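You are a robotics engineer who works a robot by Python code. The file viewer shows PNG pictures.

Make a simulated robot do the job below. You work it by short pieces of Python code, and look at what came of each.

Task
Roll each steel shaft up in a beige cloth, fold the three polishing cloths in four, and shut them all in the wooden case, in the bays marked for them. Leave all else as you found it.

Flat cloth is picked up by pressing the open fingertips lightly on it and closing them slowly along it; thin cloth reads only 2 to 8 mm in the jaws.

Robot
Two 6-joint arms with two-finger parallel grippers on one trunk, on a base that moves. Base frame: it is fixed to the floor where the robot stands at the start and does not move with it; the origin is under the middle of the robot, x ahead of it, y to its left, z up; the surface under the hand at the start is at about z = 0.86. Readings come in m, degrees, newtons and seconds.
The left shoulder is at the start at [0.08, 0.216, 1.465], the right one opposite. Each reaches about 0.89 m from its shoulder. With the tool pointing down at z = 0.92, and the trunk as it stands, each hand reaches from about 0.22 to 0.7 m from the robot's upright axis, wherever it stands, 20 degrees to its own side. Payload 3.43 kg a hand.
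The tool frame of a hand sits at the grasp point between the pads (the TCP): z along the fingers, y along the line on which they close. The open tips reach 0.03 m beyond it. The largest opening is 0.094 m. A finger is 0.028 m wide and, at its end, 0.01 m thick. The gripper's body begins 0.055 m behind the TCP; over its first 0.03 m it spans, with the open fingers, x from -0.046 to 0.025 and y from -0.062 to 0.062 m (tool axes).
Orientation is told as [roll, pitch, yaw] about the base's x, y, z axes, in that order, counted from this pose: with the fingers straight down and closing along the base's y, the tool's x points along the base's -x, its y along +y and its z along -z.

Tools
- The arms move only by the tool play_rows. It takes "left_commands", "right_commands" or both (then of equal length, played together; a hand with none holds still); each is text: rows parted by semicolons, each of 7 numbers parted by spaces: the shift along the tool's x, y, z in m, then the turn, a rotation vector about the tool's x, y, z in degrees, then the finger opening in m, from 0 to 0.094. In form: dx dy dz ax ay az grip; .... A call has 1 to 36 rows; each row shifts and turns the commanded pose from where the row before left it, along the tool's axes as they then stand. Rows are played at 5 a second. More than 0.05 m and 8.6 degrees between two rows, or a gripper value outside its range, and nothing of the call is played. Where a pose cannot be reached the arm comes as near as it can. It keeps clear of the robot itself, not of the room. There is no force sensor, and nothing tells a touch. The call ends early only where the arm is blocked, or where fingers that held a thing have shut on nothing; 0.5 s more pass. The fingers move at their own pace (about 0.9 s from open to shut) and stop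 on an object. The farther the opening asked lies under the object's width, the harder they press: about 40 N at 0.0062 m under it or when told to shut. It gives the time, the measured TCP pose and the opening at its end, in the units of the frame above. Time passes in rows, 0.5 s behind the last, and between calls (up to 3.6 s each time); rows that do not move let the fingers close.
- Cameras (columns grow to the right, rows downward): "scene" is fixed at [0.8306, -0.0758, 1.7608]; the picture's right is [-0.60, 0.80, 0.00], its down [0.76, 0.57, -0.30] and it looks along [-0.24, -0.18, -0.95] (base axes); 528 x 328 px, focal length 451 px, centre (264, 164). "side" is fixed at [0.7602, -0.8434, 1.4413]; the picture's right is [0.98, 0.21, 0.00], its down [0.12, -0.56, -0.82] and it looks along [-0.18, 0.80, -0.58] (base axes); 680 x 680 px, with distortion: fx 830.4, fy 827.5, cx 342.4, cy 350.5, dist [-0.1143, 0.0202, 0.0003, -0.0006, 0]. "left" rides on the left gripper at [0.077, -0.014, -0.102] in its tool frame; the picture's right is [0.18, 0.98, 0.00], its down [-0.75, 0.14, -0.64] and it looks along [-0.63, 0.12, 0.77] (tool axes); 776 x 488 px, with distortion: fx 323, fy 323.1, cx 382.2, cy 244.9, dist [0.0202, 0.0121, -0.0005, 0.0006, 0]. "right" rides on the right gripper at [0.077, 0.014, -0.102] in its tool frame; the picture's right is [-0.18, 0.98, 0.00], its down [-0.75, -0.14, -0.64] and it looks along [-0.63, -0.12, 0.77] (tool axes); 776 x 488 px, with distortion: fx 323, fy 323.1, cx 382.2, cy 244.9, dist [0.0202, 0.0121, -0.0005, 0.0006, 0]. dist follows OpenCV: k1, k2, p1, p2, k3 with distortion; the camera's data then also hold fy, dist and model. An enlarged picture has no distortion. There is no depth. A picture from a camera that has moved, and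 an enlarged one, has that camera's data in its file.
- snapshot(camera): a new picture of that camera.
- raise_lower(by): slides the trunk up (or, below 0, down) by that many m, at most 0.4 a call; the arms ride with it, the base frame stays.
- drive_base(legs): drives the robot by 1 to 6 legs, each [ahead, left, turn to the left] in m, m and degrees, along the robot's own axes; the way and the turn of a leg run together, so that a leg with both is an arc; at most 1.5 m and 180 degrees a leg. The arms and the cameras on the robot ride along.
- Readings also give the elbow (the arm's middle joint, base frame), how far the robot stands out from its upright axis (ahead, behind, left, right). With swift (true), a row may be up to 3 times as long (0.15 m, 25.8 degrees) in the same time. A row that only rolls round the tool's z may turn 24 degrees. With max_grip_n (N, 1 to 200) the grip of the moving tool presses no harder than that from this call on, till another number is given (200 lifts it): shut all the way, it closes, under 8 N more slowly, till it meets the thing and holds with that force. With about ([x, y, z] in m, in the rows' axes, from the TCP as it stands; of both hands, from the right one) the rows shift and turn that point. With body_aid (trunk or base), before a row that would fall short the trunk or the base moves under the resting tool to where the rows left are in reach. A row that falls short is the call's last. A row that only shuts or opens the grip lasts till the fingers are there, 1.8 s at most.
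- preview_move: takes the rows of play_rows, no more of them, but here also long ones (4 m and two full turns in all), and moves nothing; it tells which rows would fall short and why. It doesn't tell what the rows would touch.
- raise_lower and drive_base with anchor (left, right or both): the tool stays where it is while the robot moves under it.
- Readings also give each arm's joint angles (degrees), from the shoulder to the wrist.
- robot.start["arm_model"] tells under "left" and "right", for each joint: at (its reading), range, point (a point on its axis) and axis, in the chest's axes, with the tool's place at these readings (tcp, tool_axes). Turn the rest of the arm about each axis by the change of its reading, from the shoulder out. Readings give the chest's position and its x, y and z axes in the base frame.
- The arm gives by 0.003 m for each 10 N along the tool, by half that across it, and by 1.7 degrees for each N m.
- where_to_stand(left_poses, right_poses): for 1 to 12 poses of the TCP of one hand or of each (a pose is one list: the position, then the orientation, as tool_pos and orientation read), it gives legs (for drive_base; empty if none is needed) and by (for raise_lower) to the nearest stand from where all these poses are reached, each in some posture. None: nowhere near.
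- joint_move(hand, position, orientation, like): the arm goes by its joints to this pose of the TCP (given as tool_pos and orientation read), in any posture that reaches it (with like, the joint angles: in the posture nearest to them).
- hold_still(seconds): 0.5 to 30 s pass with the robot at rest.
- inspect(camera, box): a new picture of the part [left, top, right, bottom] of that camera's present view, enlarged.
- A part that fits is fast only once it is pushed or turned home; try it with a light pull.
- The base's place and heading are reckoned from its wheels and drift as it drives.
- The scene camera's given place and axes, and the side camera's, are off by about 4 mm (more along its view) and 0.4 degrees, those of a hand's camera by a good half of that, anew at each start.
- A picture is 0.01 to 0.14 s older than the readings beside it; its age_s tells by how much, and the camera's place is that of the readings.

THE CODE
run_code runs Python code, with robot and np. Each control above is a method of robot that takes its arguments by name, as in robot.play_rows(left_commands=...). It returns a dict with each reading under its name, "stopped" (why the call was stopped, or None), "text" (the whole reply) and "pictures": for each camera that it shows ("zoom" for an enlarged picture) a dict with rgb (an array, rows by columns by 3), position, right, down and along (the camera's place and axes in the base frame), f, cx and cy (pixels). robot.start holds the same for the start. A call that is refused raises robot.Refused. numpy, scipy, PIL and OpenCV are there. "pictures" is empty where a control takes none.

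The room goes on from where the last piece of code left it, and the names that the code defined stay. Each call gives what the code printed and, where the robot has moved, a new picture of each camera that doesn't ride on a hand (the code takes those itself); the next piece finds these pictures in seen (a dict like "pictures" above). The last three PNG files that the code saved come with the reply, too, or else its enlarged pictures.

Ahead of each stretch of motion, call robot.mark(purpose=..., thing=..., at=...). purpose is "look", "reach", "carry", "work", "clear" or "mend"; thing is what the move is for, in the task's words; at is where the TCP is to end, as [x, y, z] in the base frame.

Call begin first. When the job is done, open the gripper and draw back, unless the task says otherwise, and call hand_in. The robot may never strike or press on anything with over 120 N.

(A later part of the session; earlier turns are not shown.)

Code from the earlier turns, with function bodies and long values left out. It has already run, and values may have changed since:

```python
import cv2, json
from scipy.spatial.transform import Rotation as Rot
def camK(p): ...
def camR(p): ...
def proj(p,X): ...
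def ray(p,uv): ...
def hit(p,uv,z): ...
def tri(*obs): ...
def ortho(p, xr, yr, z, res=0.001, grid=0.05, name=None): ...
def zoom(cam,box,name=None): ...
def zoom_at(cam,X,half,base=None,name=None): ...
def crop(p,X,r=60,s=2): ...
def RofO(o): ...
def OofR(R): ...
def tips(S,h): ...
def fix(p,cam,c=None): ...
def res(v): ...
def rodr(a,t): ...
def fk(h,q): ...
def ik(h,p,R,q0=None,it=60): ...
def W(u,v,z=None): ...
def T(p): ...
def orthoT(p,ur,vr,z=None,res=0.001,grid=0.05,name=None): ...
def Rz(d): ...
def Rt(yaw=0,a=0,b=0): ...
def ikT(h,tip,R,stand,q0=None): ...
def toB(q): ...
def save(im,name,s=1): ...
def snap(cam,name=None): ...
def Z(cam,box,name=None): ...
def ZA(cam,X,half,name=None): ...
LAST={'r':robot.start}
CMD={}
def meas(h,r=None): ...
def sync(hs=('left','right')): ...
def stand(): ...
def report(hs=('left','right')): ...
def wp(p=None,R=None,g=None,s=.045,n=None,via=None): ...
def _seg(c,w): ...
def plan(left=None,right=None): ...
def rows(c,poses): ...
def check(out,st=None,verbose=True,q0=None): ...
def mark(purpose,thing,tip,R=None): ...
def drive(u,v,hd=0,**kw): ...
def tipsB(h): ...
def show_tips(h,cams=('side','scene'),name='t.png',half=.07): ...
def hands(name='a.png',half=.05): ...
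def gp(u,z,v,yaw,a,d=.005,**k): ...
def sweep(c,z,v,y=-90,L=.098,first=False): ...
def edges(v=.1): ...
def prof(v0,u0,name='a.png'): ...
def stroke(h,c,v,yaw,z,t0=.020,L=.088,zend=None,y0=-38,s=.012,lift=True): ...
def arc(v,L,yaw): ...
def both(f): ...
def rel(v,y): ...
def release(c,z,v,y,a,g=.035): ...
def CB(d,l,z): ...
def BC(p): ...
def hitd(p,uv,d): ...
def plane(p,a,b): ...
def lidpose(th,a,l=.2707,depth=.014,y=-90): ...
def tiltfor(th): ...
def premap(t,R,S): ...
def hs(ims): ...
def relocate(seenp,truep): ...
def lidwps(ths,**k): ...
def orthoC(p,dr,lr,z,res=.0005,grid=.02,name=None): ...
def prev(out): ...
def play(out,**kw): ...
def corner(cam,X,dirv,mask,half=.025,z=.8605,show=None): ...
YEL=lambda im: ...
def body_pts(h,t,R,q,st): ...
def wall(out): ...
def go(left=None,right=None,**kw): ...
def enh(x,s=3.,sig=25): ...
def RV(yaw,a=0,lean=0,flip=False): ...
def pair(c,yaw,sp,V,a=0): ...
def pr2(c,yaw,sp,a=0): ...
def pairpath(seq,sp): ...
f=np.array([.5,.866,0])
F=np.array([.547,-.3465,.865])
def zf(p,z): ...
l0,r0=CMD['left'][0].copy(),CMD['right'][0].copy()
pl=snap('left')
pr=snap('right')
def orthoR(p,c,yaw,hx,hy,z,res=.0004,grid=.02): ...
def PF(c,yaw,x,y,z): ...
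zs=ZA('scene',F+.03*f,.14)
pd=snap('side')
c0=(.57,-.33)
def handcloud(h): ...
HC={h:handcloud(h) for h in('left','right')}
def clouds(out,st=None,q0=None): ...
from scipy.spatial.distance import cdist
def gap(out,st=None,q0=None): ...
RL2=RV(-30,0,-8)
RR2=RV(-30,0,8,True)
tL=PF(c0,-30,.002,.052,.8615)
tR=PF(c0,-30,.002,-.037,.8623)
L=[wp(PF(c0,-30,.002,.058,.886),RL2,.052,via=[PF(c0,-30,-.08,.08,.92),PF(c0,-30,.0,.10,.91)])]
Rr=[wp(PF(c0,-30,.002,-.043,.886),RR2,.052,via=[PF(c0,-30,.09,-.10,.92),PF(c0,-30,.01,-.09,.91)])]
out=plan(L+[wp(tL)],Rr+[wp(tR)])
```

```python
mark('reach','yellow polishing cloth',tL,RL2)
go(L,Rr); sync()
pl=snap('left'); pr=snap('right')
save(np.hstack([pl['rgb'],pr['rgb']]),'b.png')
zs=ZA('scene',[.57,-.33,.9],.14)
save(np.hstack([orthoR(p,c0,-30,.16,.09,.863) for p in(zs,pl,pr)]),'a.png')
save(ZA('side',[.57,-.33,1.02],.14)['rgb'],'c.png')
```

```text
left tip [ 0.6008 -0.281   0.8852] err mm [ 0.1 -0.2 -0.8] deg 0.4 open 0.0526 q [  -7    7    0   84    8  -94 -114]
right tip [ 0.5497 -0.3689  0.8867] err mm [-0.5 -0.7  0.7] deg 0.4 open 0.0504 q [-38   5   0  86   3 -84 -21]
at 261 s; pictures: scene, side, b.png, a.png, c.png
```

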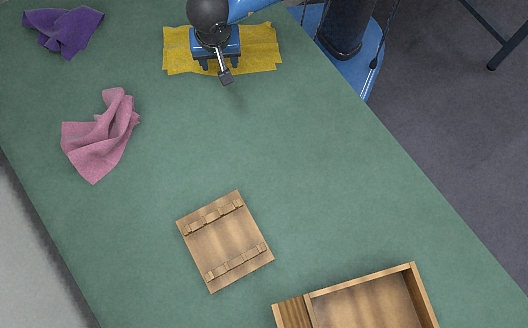

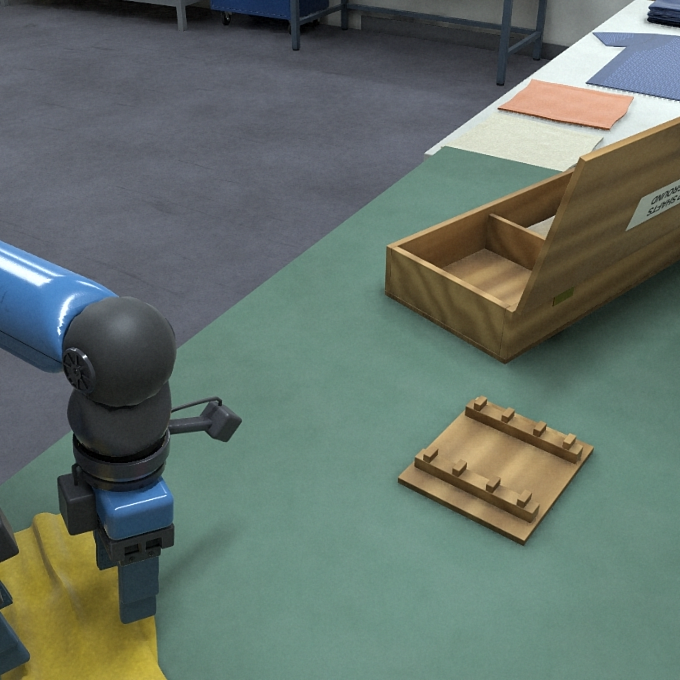

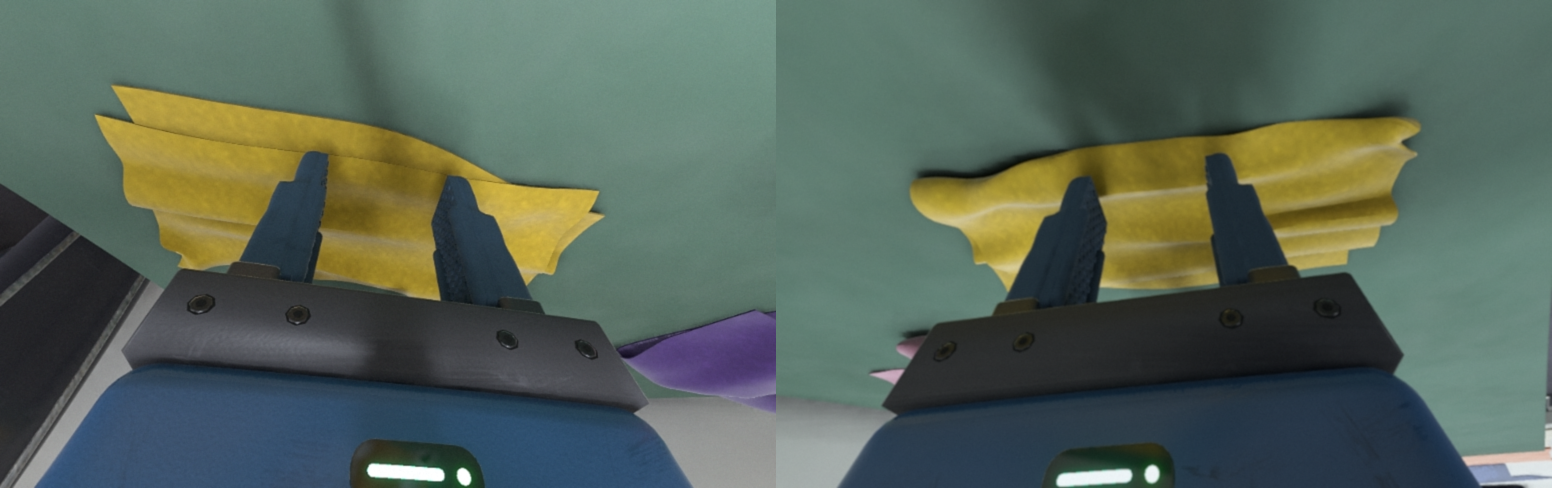

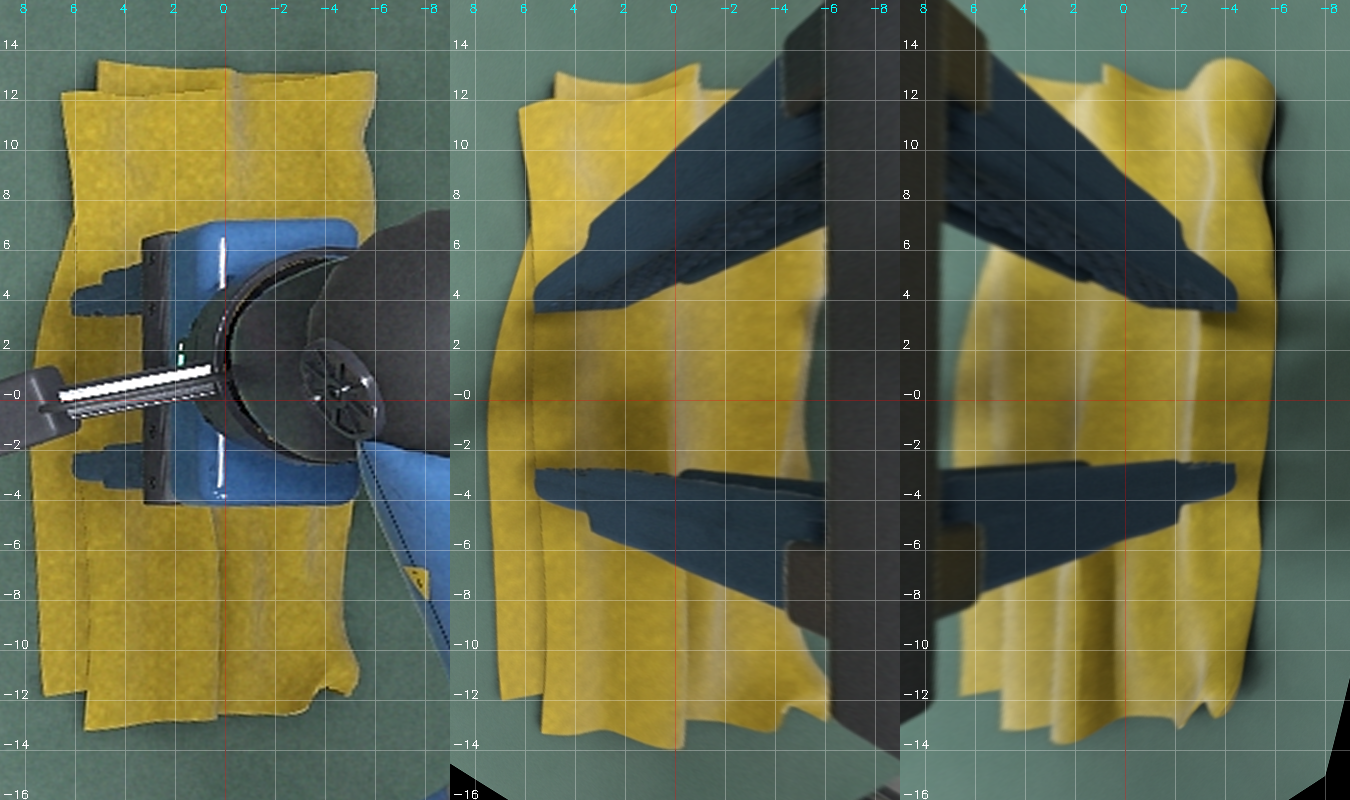

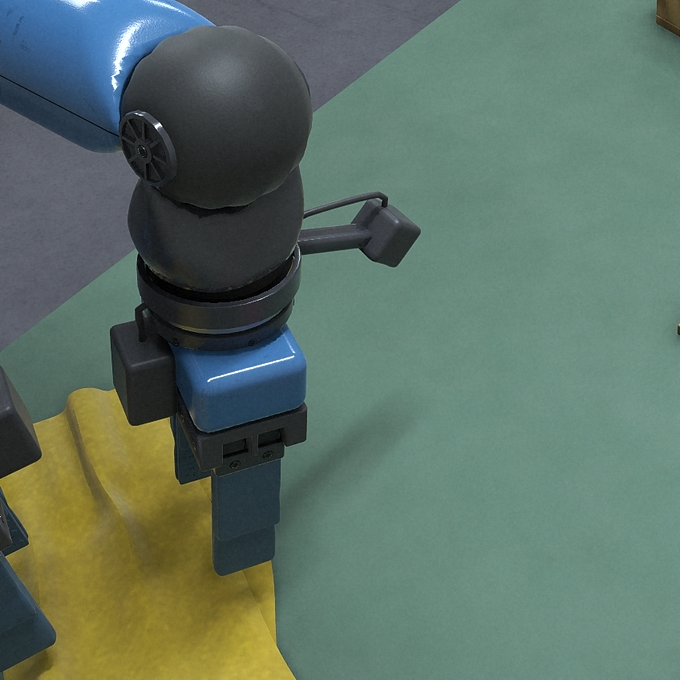

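```python
tL=PF(c0,-30,.001,.052,.8615); tR=PF(c0,-30,.002,-.038,.8622)
go([wp(tL+[0,0,.008],RL2,.052),wp(tL,n=1),wp(g=0.,n=9),wp(n=2)],[wp(tR+[0,0,.008],RR2,.052),wp(tR,n=1),wp(g=0.,n=9),wp(n=2)])
pl=snap('left'); pr=snap('right')
save(np.hstack([pl['rgb'],pr['rgb']]),'b.png'); hands('c.png',.04)
zs=ZA('scene',[.57,-.33,.9],.14)
save(np.hstack([orthoR(p,c0,-30,.16,.09,.863) for p in(zs,pl,pr)]),'a.png')
```

```text
left tip [ 0.5971 -0.2856  0.8636] err mm [ 0.3 -0.2  2.1] deg 0.5 open 0.009 q [  -8    7    0   80    7  -90 -114]
right tip [ 0.5527 -0.3634  0.8634] err mm [0.  0.5 1.2] deg 0.5 open 0.0087 q [-38   7   0  81   3 -79 -21]
at 266 s; pictures: scene, side, b.png, c.png, a.png
```

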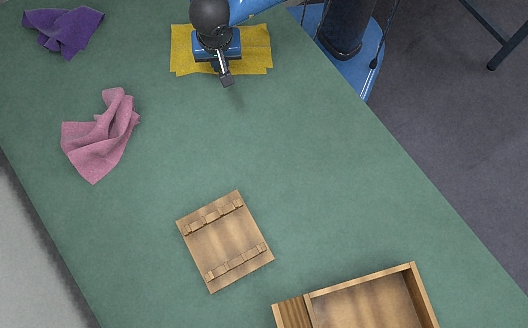

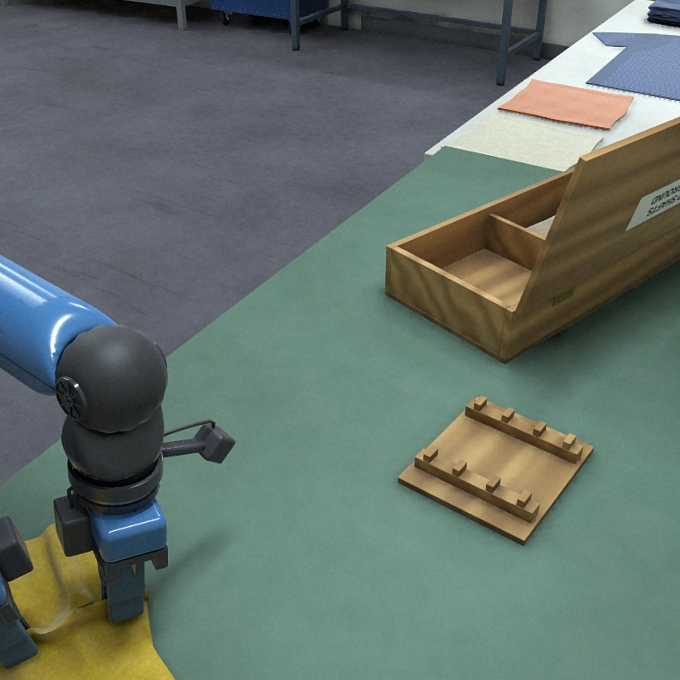

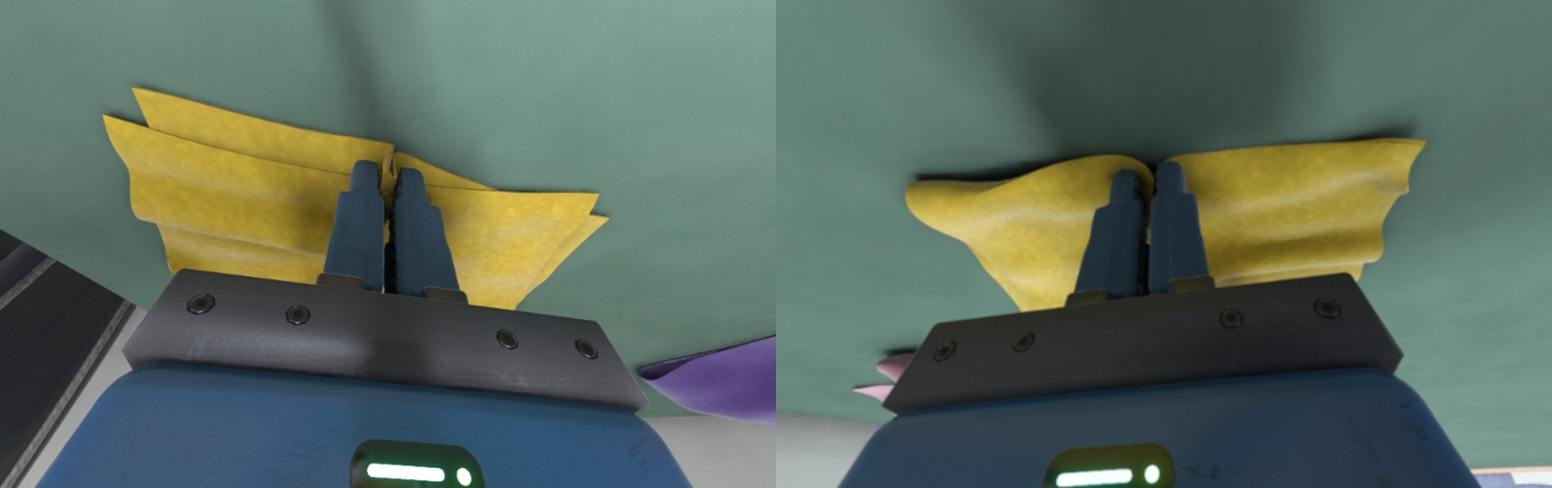

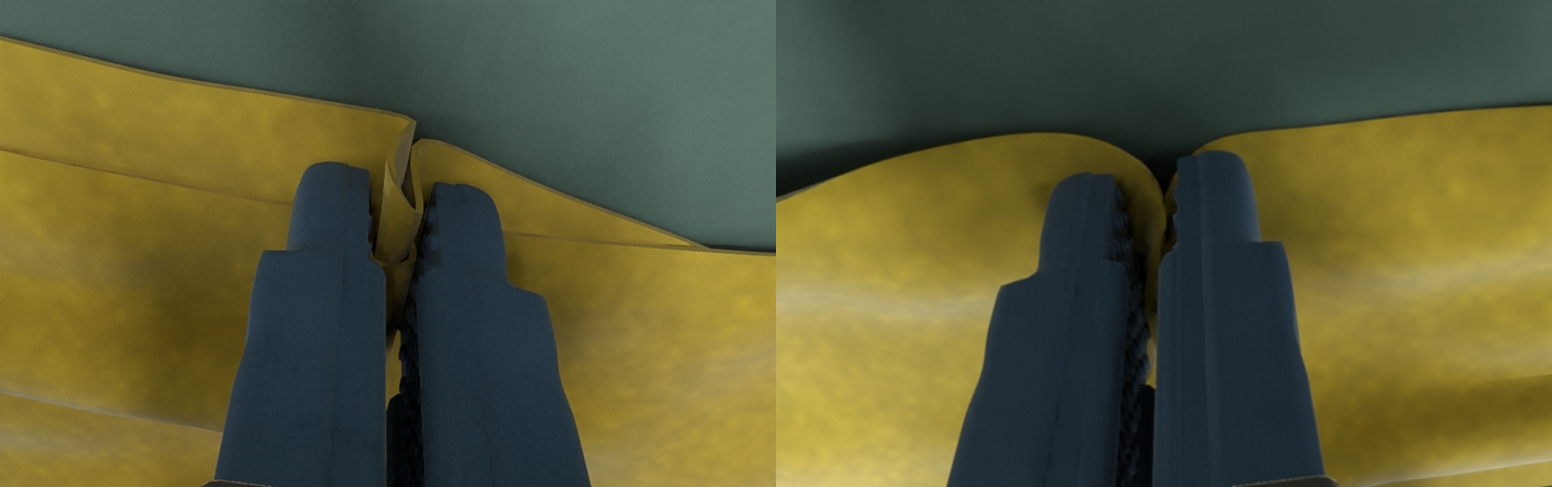

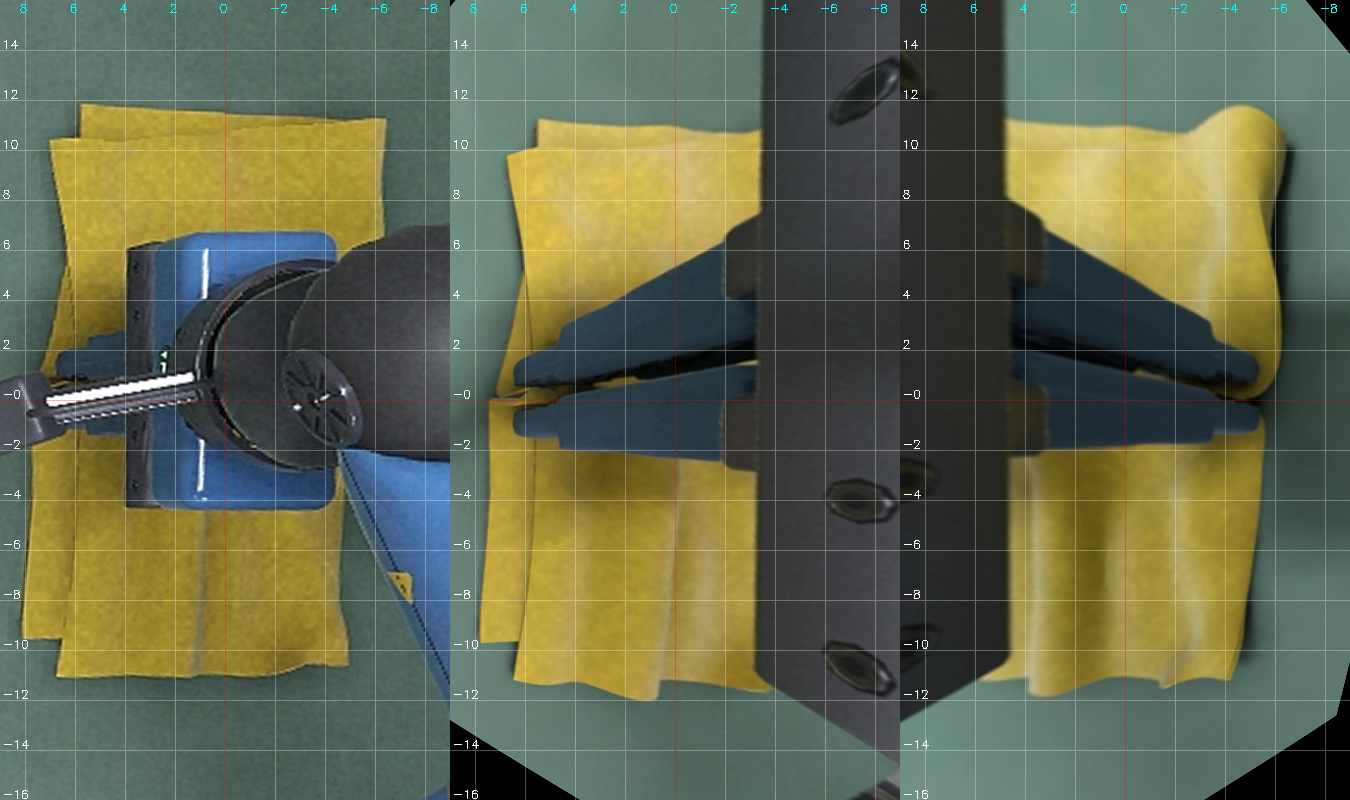

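```python
def vpath(seq,sp,V=8,s=.04,g=None):
    "seq of (centre,yaw,tilt[,g[,n]])"
    L=[];Rr=[]
    for q in seq:
        c,yaw,a=q[:3]; gg=q[3] if len(q)>3 else g; n=q[4] if len(q)>4 else None
        c=np.array(c,float); e=Rz(yaw)@np.array([0,1.,0])
        Rl=Rz(yaw)@Rot.from_euler('y',-a,degrees=True).as_matrix()@Rt(-90,0,-V); Rr_=Rz(yaw)@Rot.from_euler('y',-a,degrees=True).as_matrix()@Rt(90,0,V)
        L.append(wp(c+e*sp/2,Rl,gg,s=s,n=n)); Rr.append(wp(c-e*sp/2,Rr_,gg,s=s,n=n))
    return L,Rr
cc=(tL+tR)/2; sp2=.090
L,Rr=vpath([(zf(cc,.885),-30,0),(zf(cc,.99),-30,3),([.585,-.32,1.065],-19,13)],sp2,s=.03)
out=plan(L,Rr); print(gap(out)); check(out)
S2=(.16,.28,0,1.5045)
L2,R2=vpath([(CB(.07,.101,1.065),-19,13),(CB(.165,.101,1.04),-19,13),(CB(.17,.101,.975),-19,13),(CB(.07,.101,.876),-19,8)],sp2)
o2={h:[[w['p'],w['R'],0.] for w in ws] for h,ws in(('left',L2),('right',R2))}
print(check(o2,S2),gap(o2,S2))
mark('work','yellow polishing cloth',L[-1]['p'],L[-1]['R'])
go(L,Rr)
pl=snap('left'); pr=snap('right')
save(np.hstack([pl['rgb'],pr['rgb']]),'b.png')
X=[.585,-.32,1.01]
save(np.hstack([ZA('side',X,.1)['rgb'],cv2.resize(ZA('scene',X,.1)['rgb'],(1094,680))]),'a.png')
```

```text
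[0.019 0.019 0.019 0.019 0.019 0.018 0.018 0.019]
left 8 rows; short: [] max joint step 6 elbow min 84.0 wrist -113.0 -94.0
right 8 rows; short: [] max joint step 5 elbow min 85.0 wrist -109.0 -84.0
left 4 rows; short: [] max joint step 32 elbow min 79.0 wrist -111.0 -82.0
right 4 rows; short: [] max joint step 28 elbow min 78.0 wrist -107.0 -77.0
True [0.019 0.019 0.019 0.019]
left tip [ 0.5988 -0.2769  1.0651] err mm [-0.8  0.6  0.1] deg 0.1 open 0.0088 q [  -4    3    0  121   12 -113 -101]
right tip [ 0.5697 -0.3626  1.0651] err mm [-0.7 -0.1  0.1] deg 0.3 open 0.0064 q [ -42    9    0  113   -8 -109  -31]
at 269 s; pictures: scene, side, b.png, a.png
```

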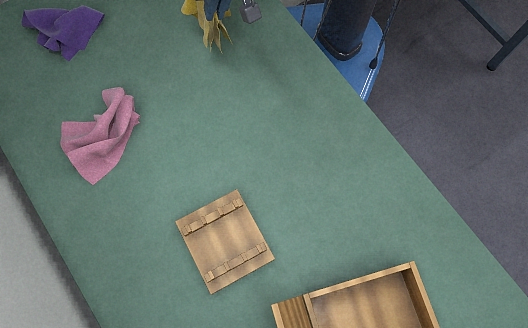

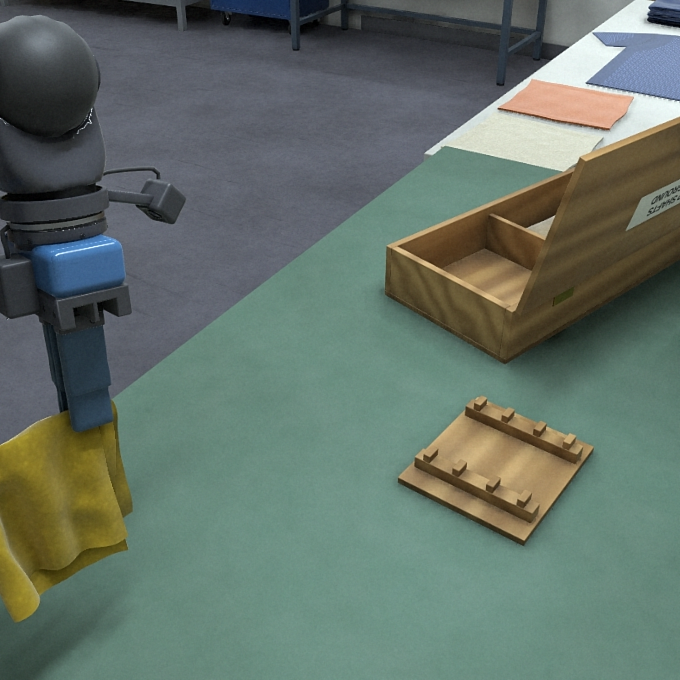

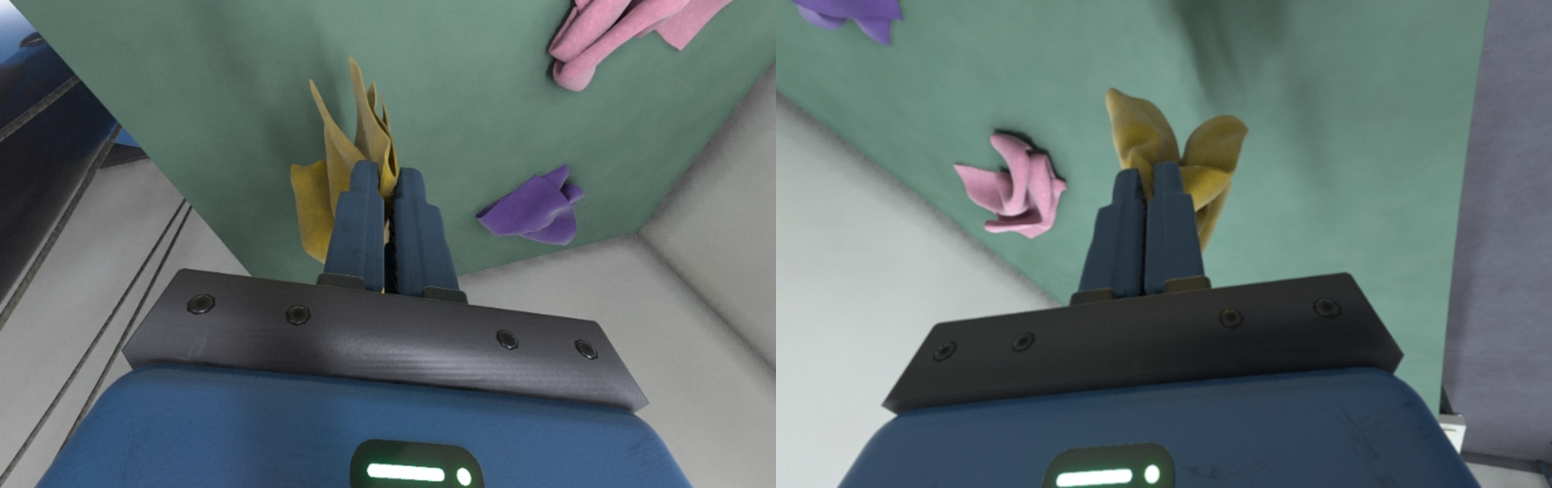

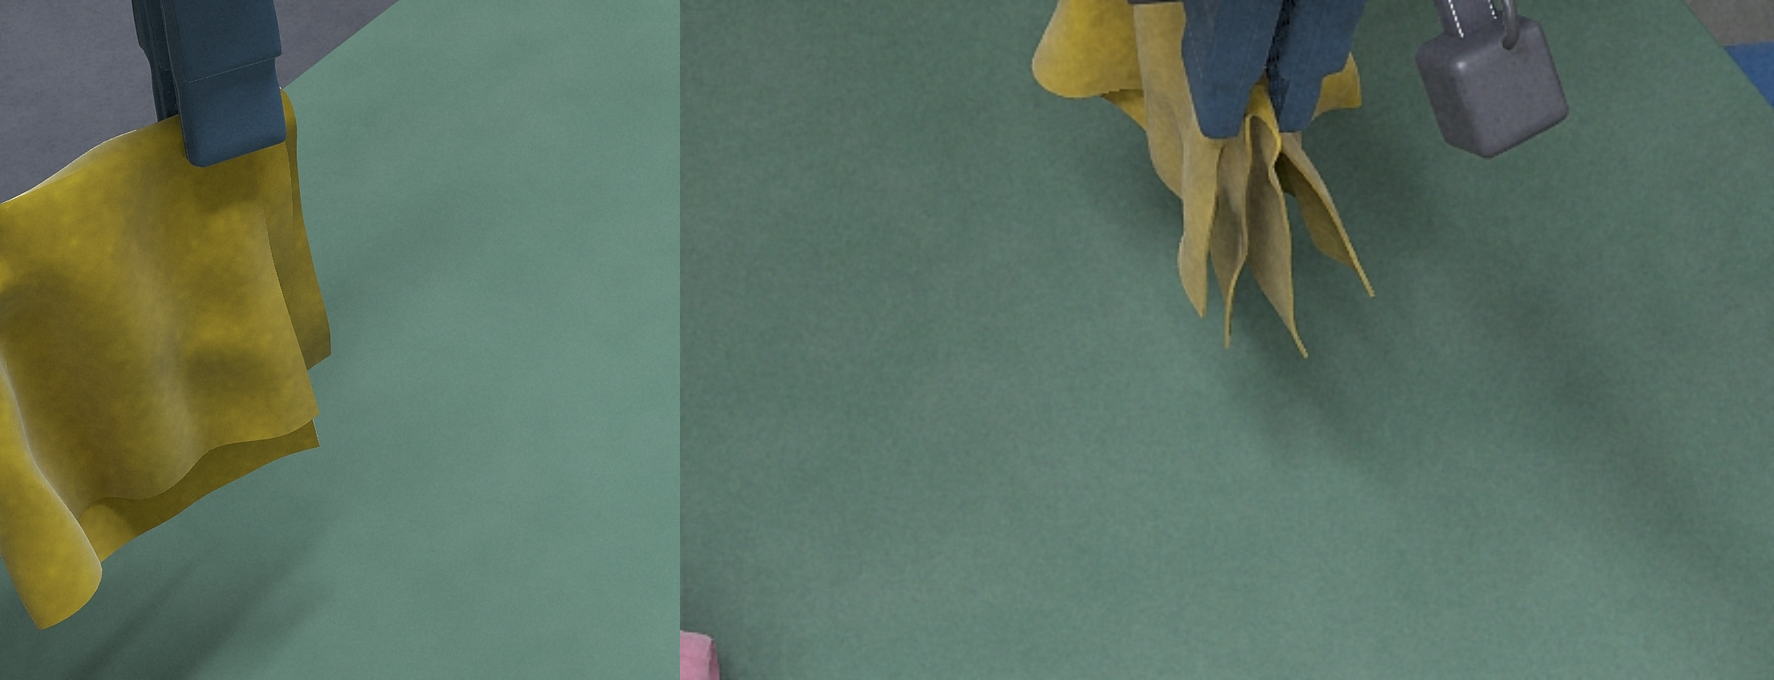

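```python
L,Rr=vpath([([.475,-.325,1.0],-17.3,9)],sp2,s=.03)
out=plan(L,Rr); print(gap(out)); check(out)
mark('carry','yellow polishing cloth',CB(.14,.146,.876))
go(L,Rr)
drive(.16,.29,0)
print(stand(),meas('left')[0],meas('right')[0])
pl=snap('left'); pr=snap('right')
save(np.hstack([pl['rgb'],pr['rgb']]),'b.png')
```

```text
[0.019 0.019 0.019 0.019 0.019]
left 5 rows; short: [] max joint step 4 elbow min 123.0 wrist -112.0 -104.0
right 5 rows; short: [] max joint step 3 elbow min 114.0 wrist -108.0 -102.0
left tip [ 0.488  -0.2817  1.0003] err mm [-0.4  0.3  0.3] deg 0.1 open 0.0087 q [  -8  -16    0  128   10 -104  -99]
right tip [ 0.4612 -0.3684  0.999 ] err mm [-0.4 -0.5 -1. ] deg 0.5 open 0.0063 q [ -53   -5    0  118   -6 -102  -21]
stand [ 0.1629  0.3185 -0.898   1.5045] None [0.39, 0.41, 0.37, 0.35]
(np.float64(0.16288135178118238), np.float64(0.31852768300256973), np.float64(-0.897963719039768), np.float64(1.5044999999999995)) [0.5099 0.4532 1.    ] [0.4794 0.3671 0.9992]
at 277 s; pictures: scene, side, b.png
```

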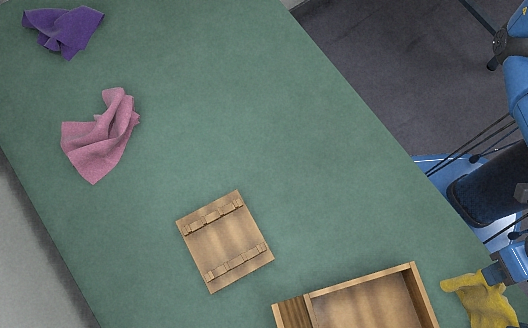

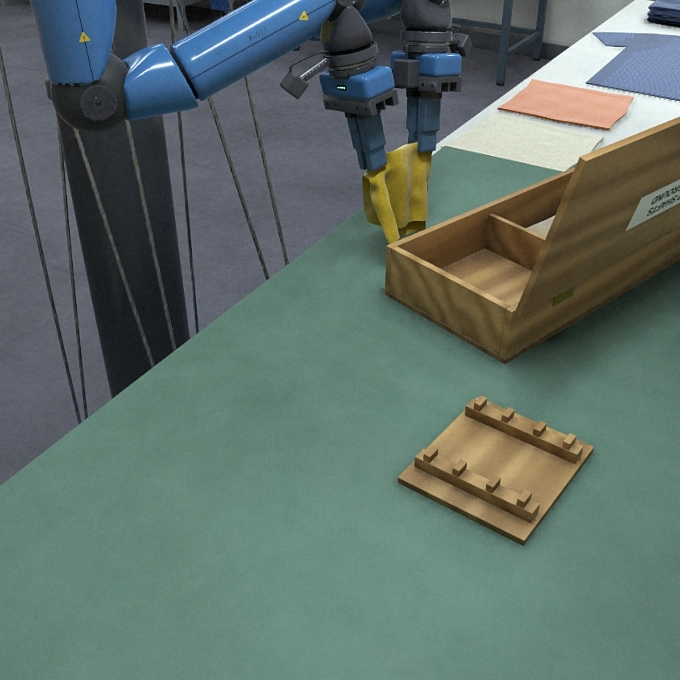

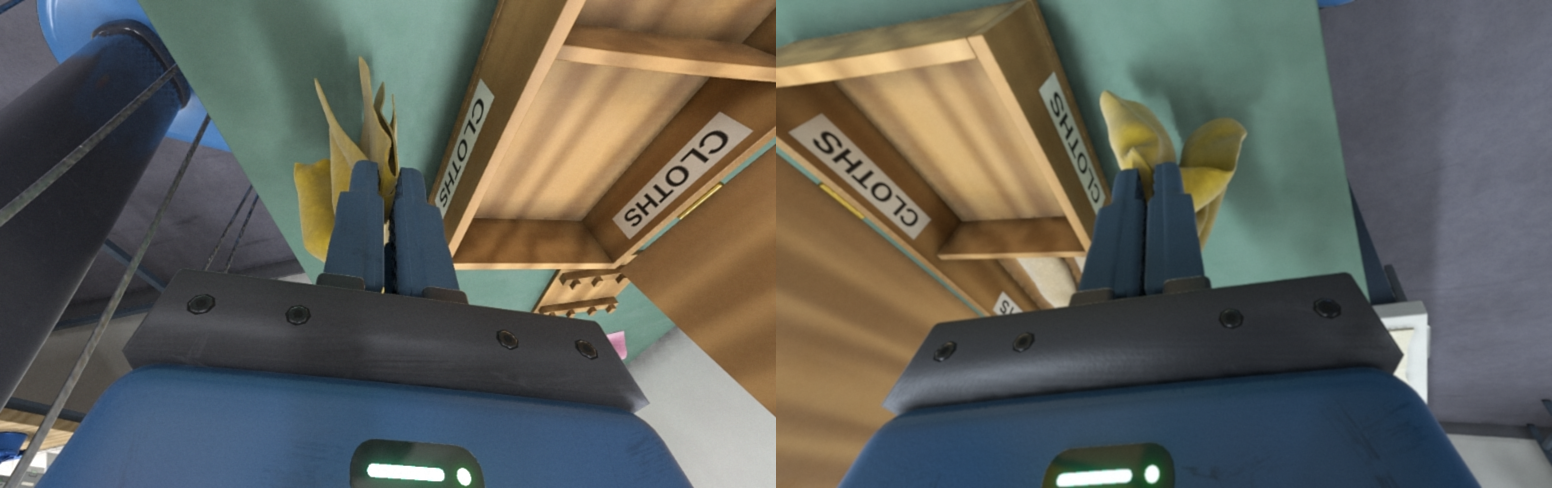

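```python
cb=CB(.10,.10,0)
save(np.hstack([orthoR(p,cb,-19,.14,.14,.9335,res=.0004,grid=.02) for p in(pl,pr)]),'a.png')
save(np.hstack([orthoR(p,cb,-19,.14,.14,.9335,res=.0004,grid=.02) for p in(ZA('scene',CB(.1,.05,.93),.15),ZA('side',CB(.1,.1,.93),.15))]),'b.png')
```

```text
at 277 s; pictures: a.png, b.png
```

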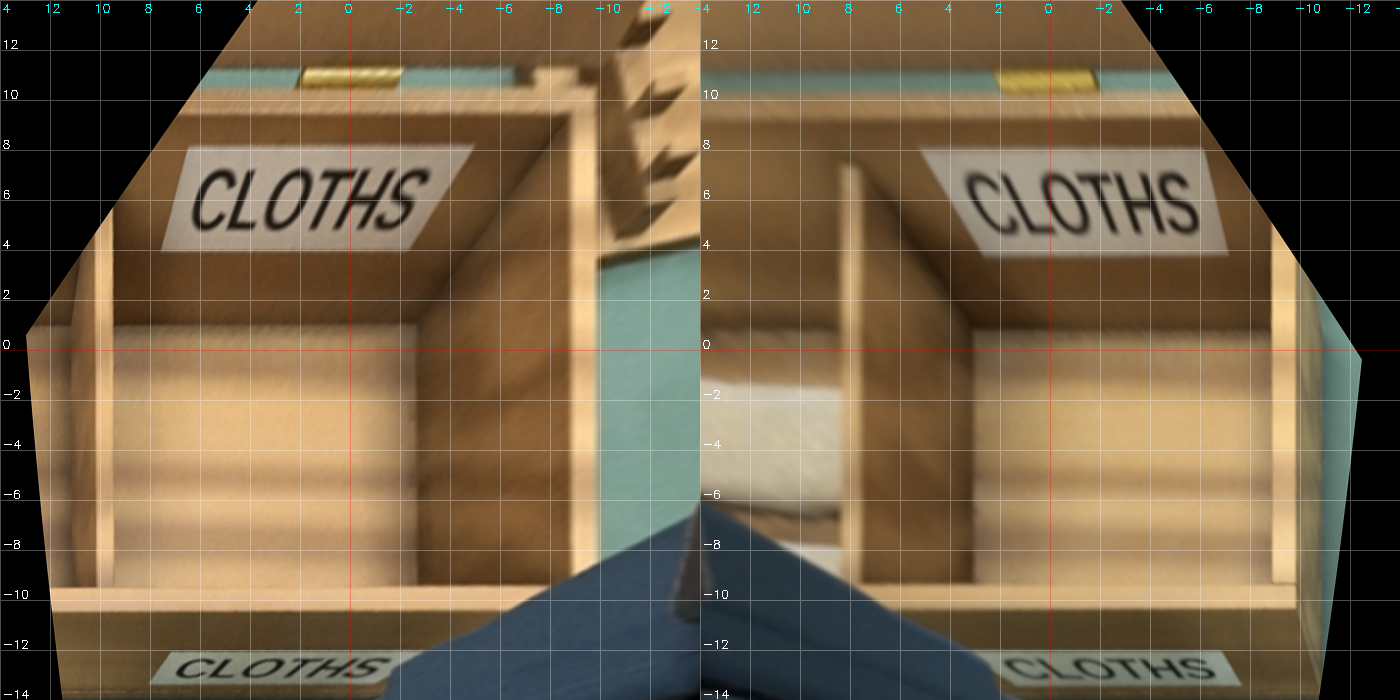

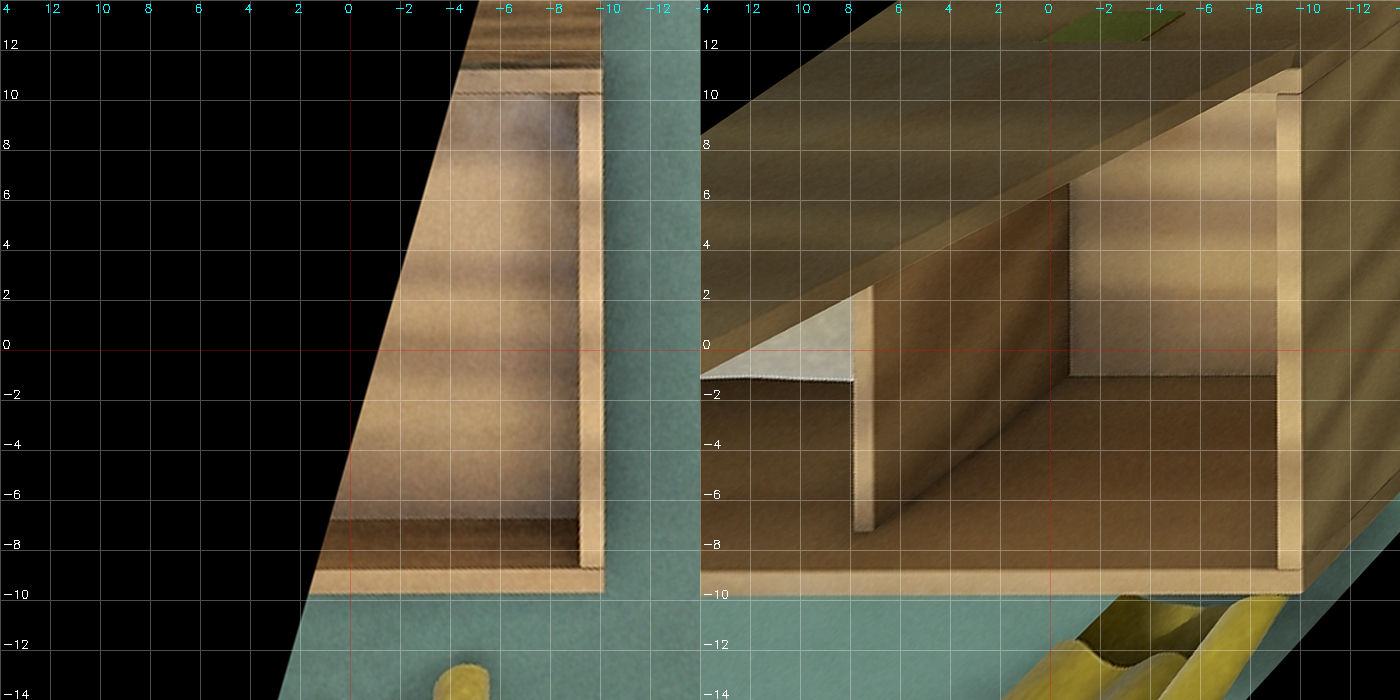

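```python
relocate([CB(.1-.0045,.102,0)],[CB(.1,.1,0)])
print(BC(meas('left')[0]),BC(meas('right')[0]))
l_=.101
seq=[(CB(-.025,l_,.988),-19,7),(CB(.01,l_,.974),-19,5),(CB(.042,l_,.95),-19,3),(CB(.072,l_,.917),-19,1),(CB(.098,l_,.893),-19,0),(CB(.118,l_,.882),-19,0),(CB(.134,l_,.877),-19,0)]
L,Rr=vpath(seq,sp2,s=.046)
out=plan(L,Rr); print(gap(out)); check(out)
mark('carry','yellow polishing cloth',L[-1]['p'],L[-1]['R'])
go(L,Rr)
pl=snap('left'); pr=snap('right')
save(np.hstack([pl['rgb'],pr['rgb']]),'b.png')
X=CB(.1,.1,.88)
save(np.hstack([ZA('side',X,.12)['rgb'],cv2.resize(ZA('scene',X,.12)['rgb'],(1094,680))]),'a.png')
```

```text
turn 0.0 shift [-0.0036  0.0034] resid mm [[0.0, 0.0]]
[-0.0869  0.1488  1.    ] [-0.0878  0.0574  0.9992]
[0.019 0.019 0.019 0.019 0.019 0.019 0.019 0.019]
left 8 rows; short: [] max joint step 14 elbow min 56.0 wrist -105.0 -82.0
right 8 rows; short: [] max joint step 11 elbow min 66.0 wrist -101.0 -80.0
left tip [0.7217 0.3764 0.8769] err mm [ 0.2  1.2 -0.1] deg 0.2 open 0.0087 q [-13  25   0  56   8 -82 -96]
right tip [0.6929 0.2907 0.8789] err mm [0.6 0.5 1.9] deg 0.2 open 0.0069 q [-21  19   0  66   6 -80 -52]
at 279 s; pictures: scene, side, b.png, a.png
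```

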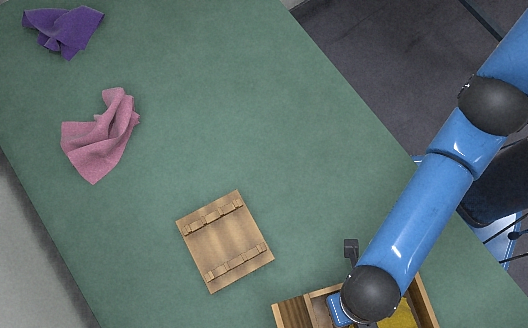

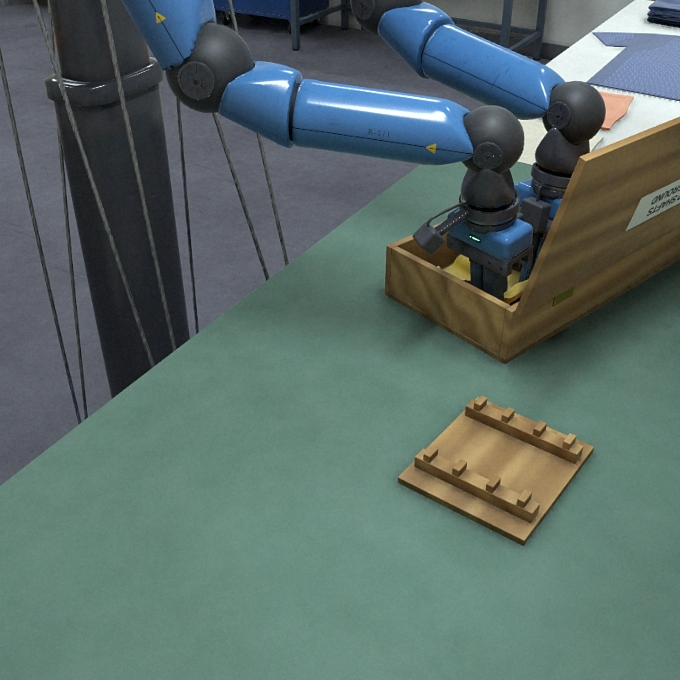

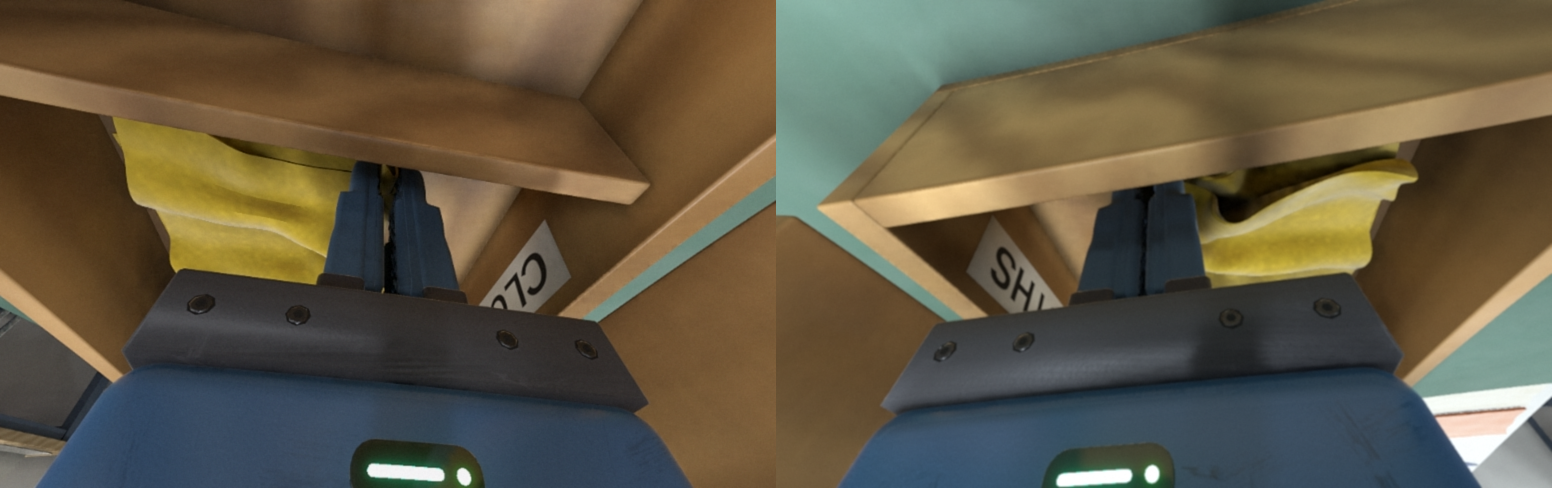

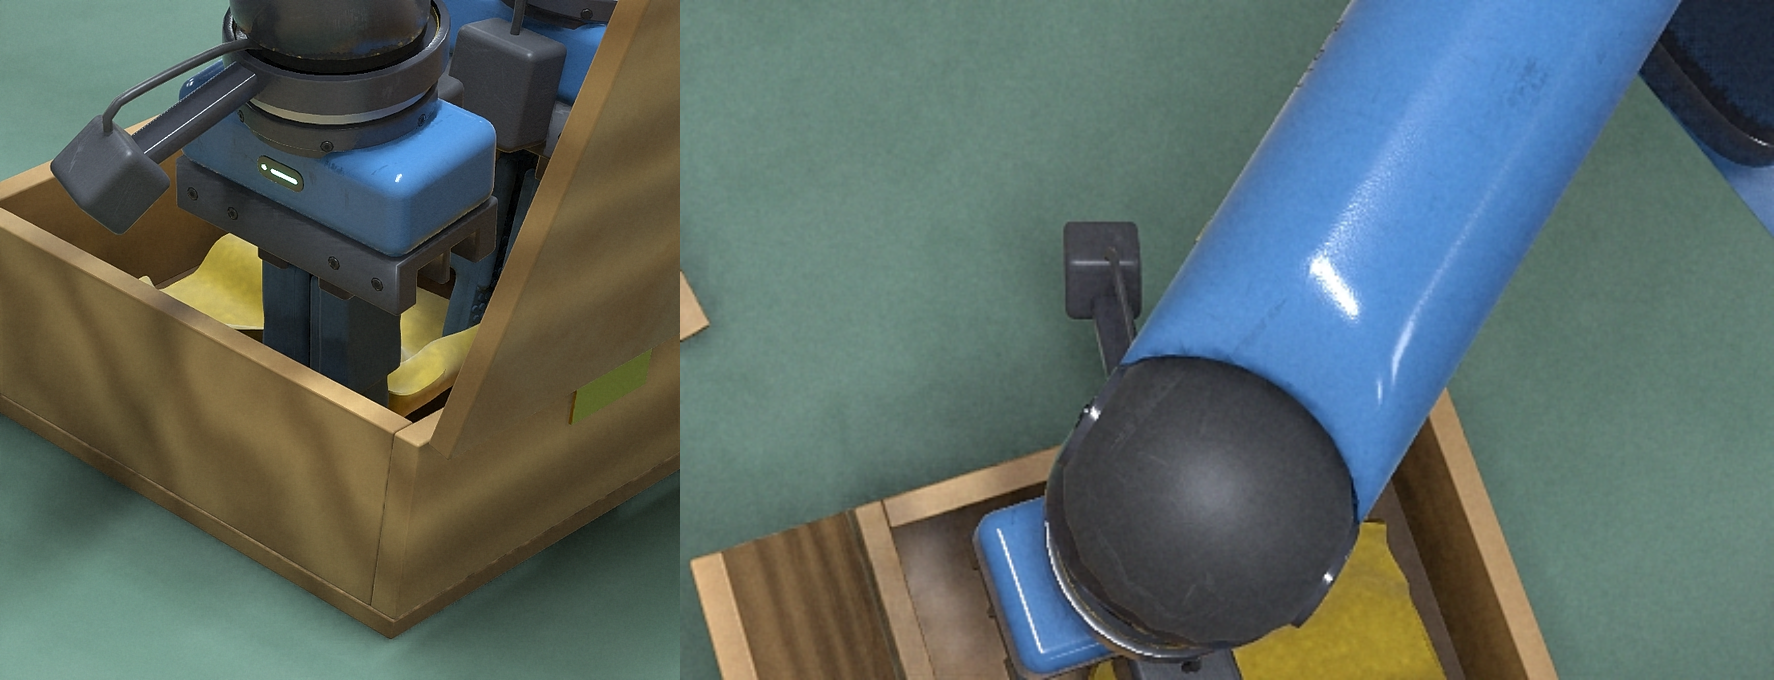

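```python
seq=[(CB(.137,l_,.880),-19,1,.012,1),(CB(.148,l_,.883),-19,5,.036,2),(CB(.155,l_,.893),-19,8,.036,2),(CB(.15,l_,.925),-19,9,.036),(CB(.115,l_,.975),-19,9,.036)]
L,Rr=vpath(seq,sp2,s=.046)
out=plan(L,Rr); print(gap(out)); check(out)
mark('clear','yellow polishing cloth',L[-1]['p'],L[-1]['R'])
go(L,Rr)
pl=snap('left'); pr=snap('right')
save(np.hstack([pl['rgb'],pr['rgb']]),'b.png')
X=CB(.1,.1,.88)
save(np.hstack([ZA('left',X,.1)['rgb'],ZA('right',X,.1)['rgb']]),'a.png')
save(ZA('side',X,.1)['rgb'],'c.png')
```

```text
[0.019 0.019 0.019 0.019 0.019 0.019 0.019 0.019]
left 8 rows; short: [] max joint step 9 elbow min 57.0 wrist -96.0 -79.0
right 8 rows; short: [] max joint step 8 elbow min 67.0 wrist -93.0 -77.0
left tip [0.7042 0.3824 0.9751] err mm [0.6 0.9 0.1] deg 0.2 open 0.0357 q [-13  14   0  90   9 -96 -94]
right tip [0.6742 0.2971 0.9752] err mm [-0.1  0.7  0.2] deg 0.2 open 0.0356 q [-26  12   0  94   0 -94 -47]
at 281 s; pictures: scene, side, b.png, a.png, c.png
```

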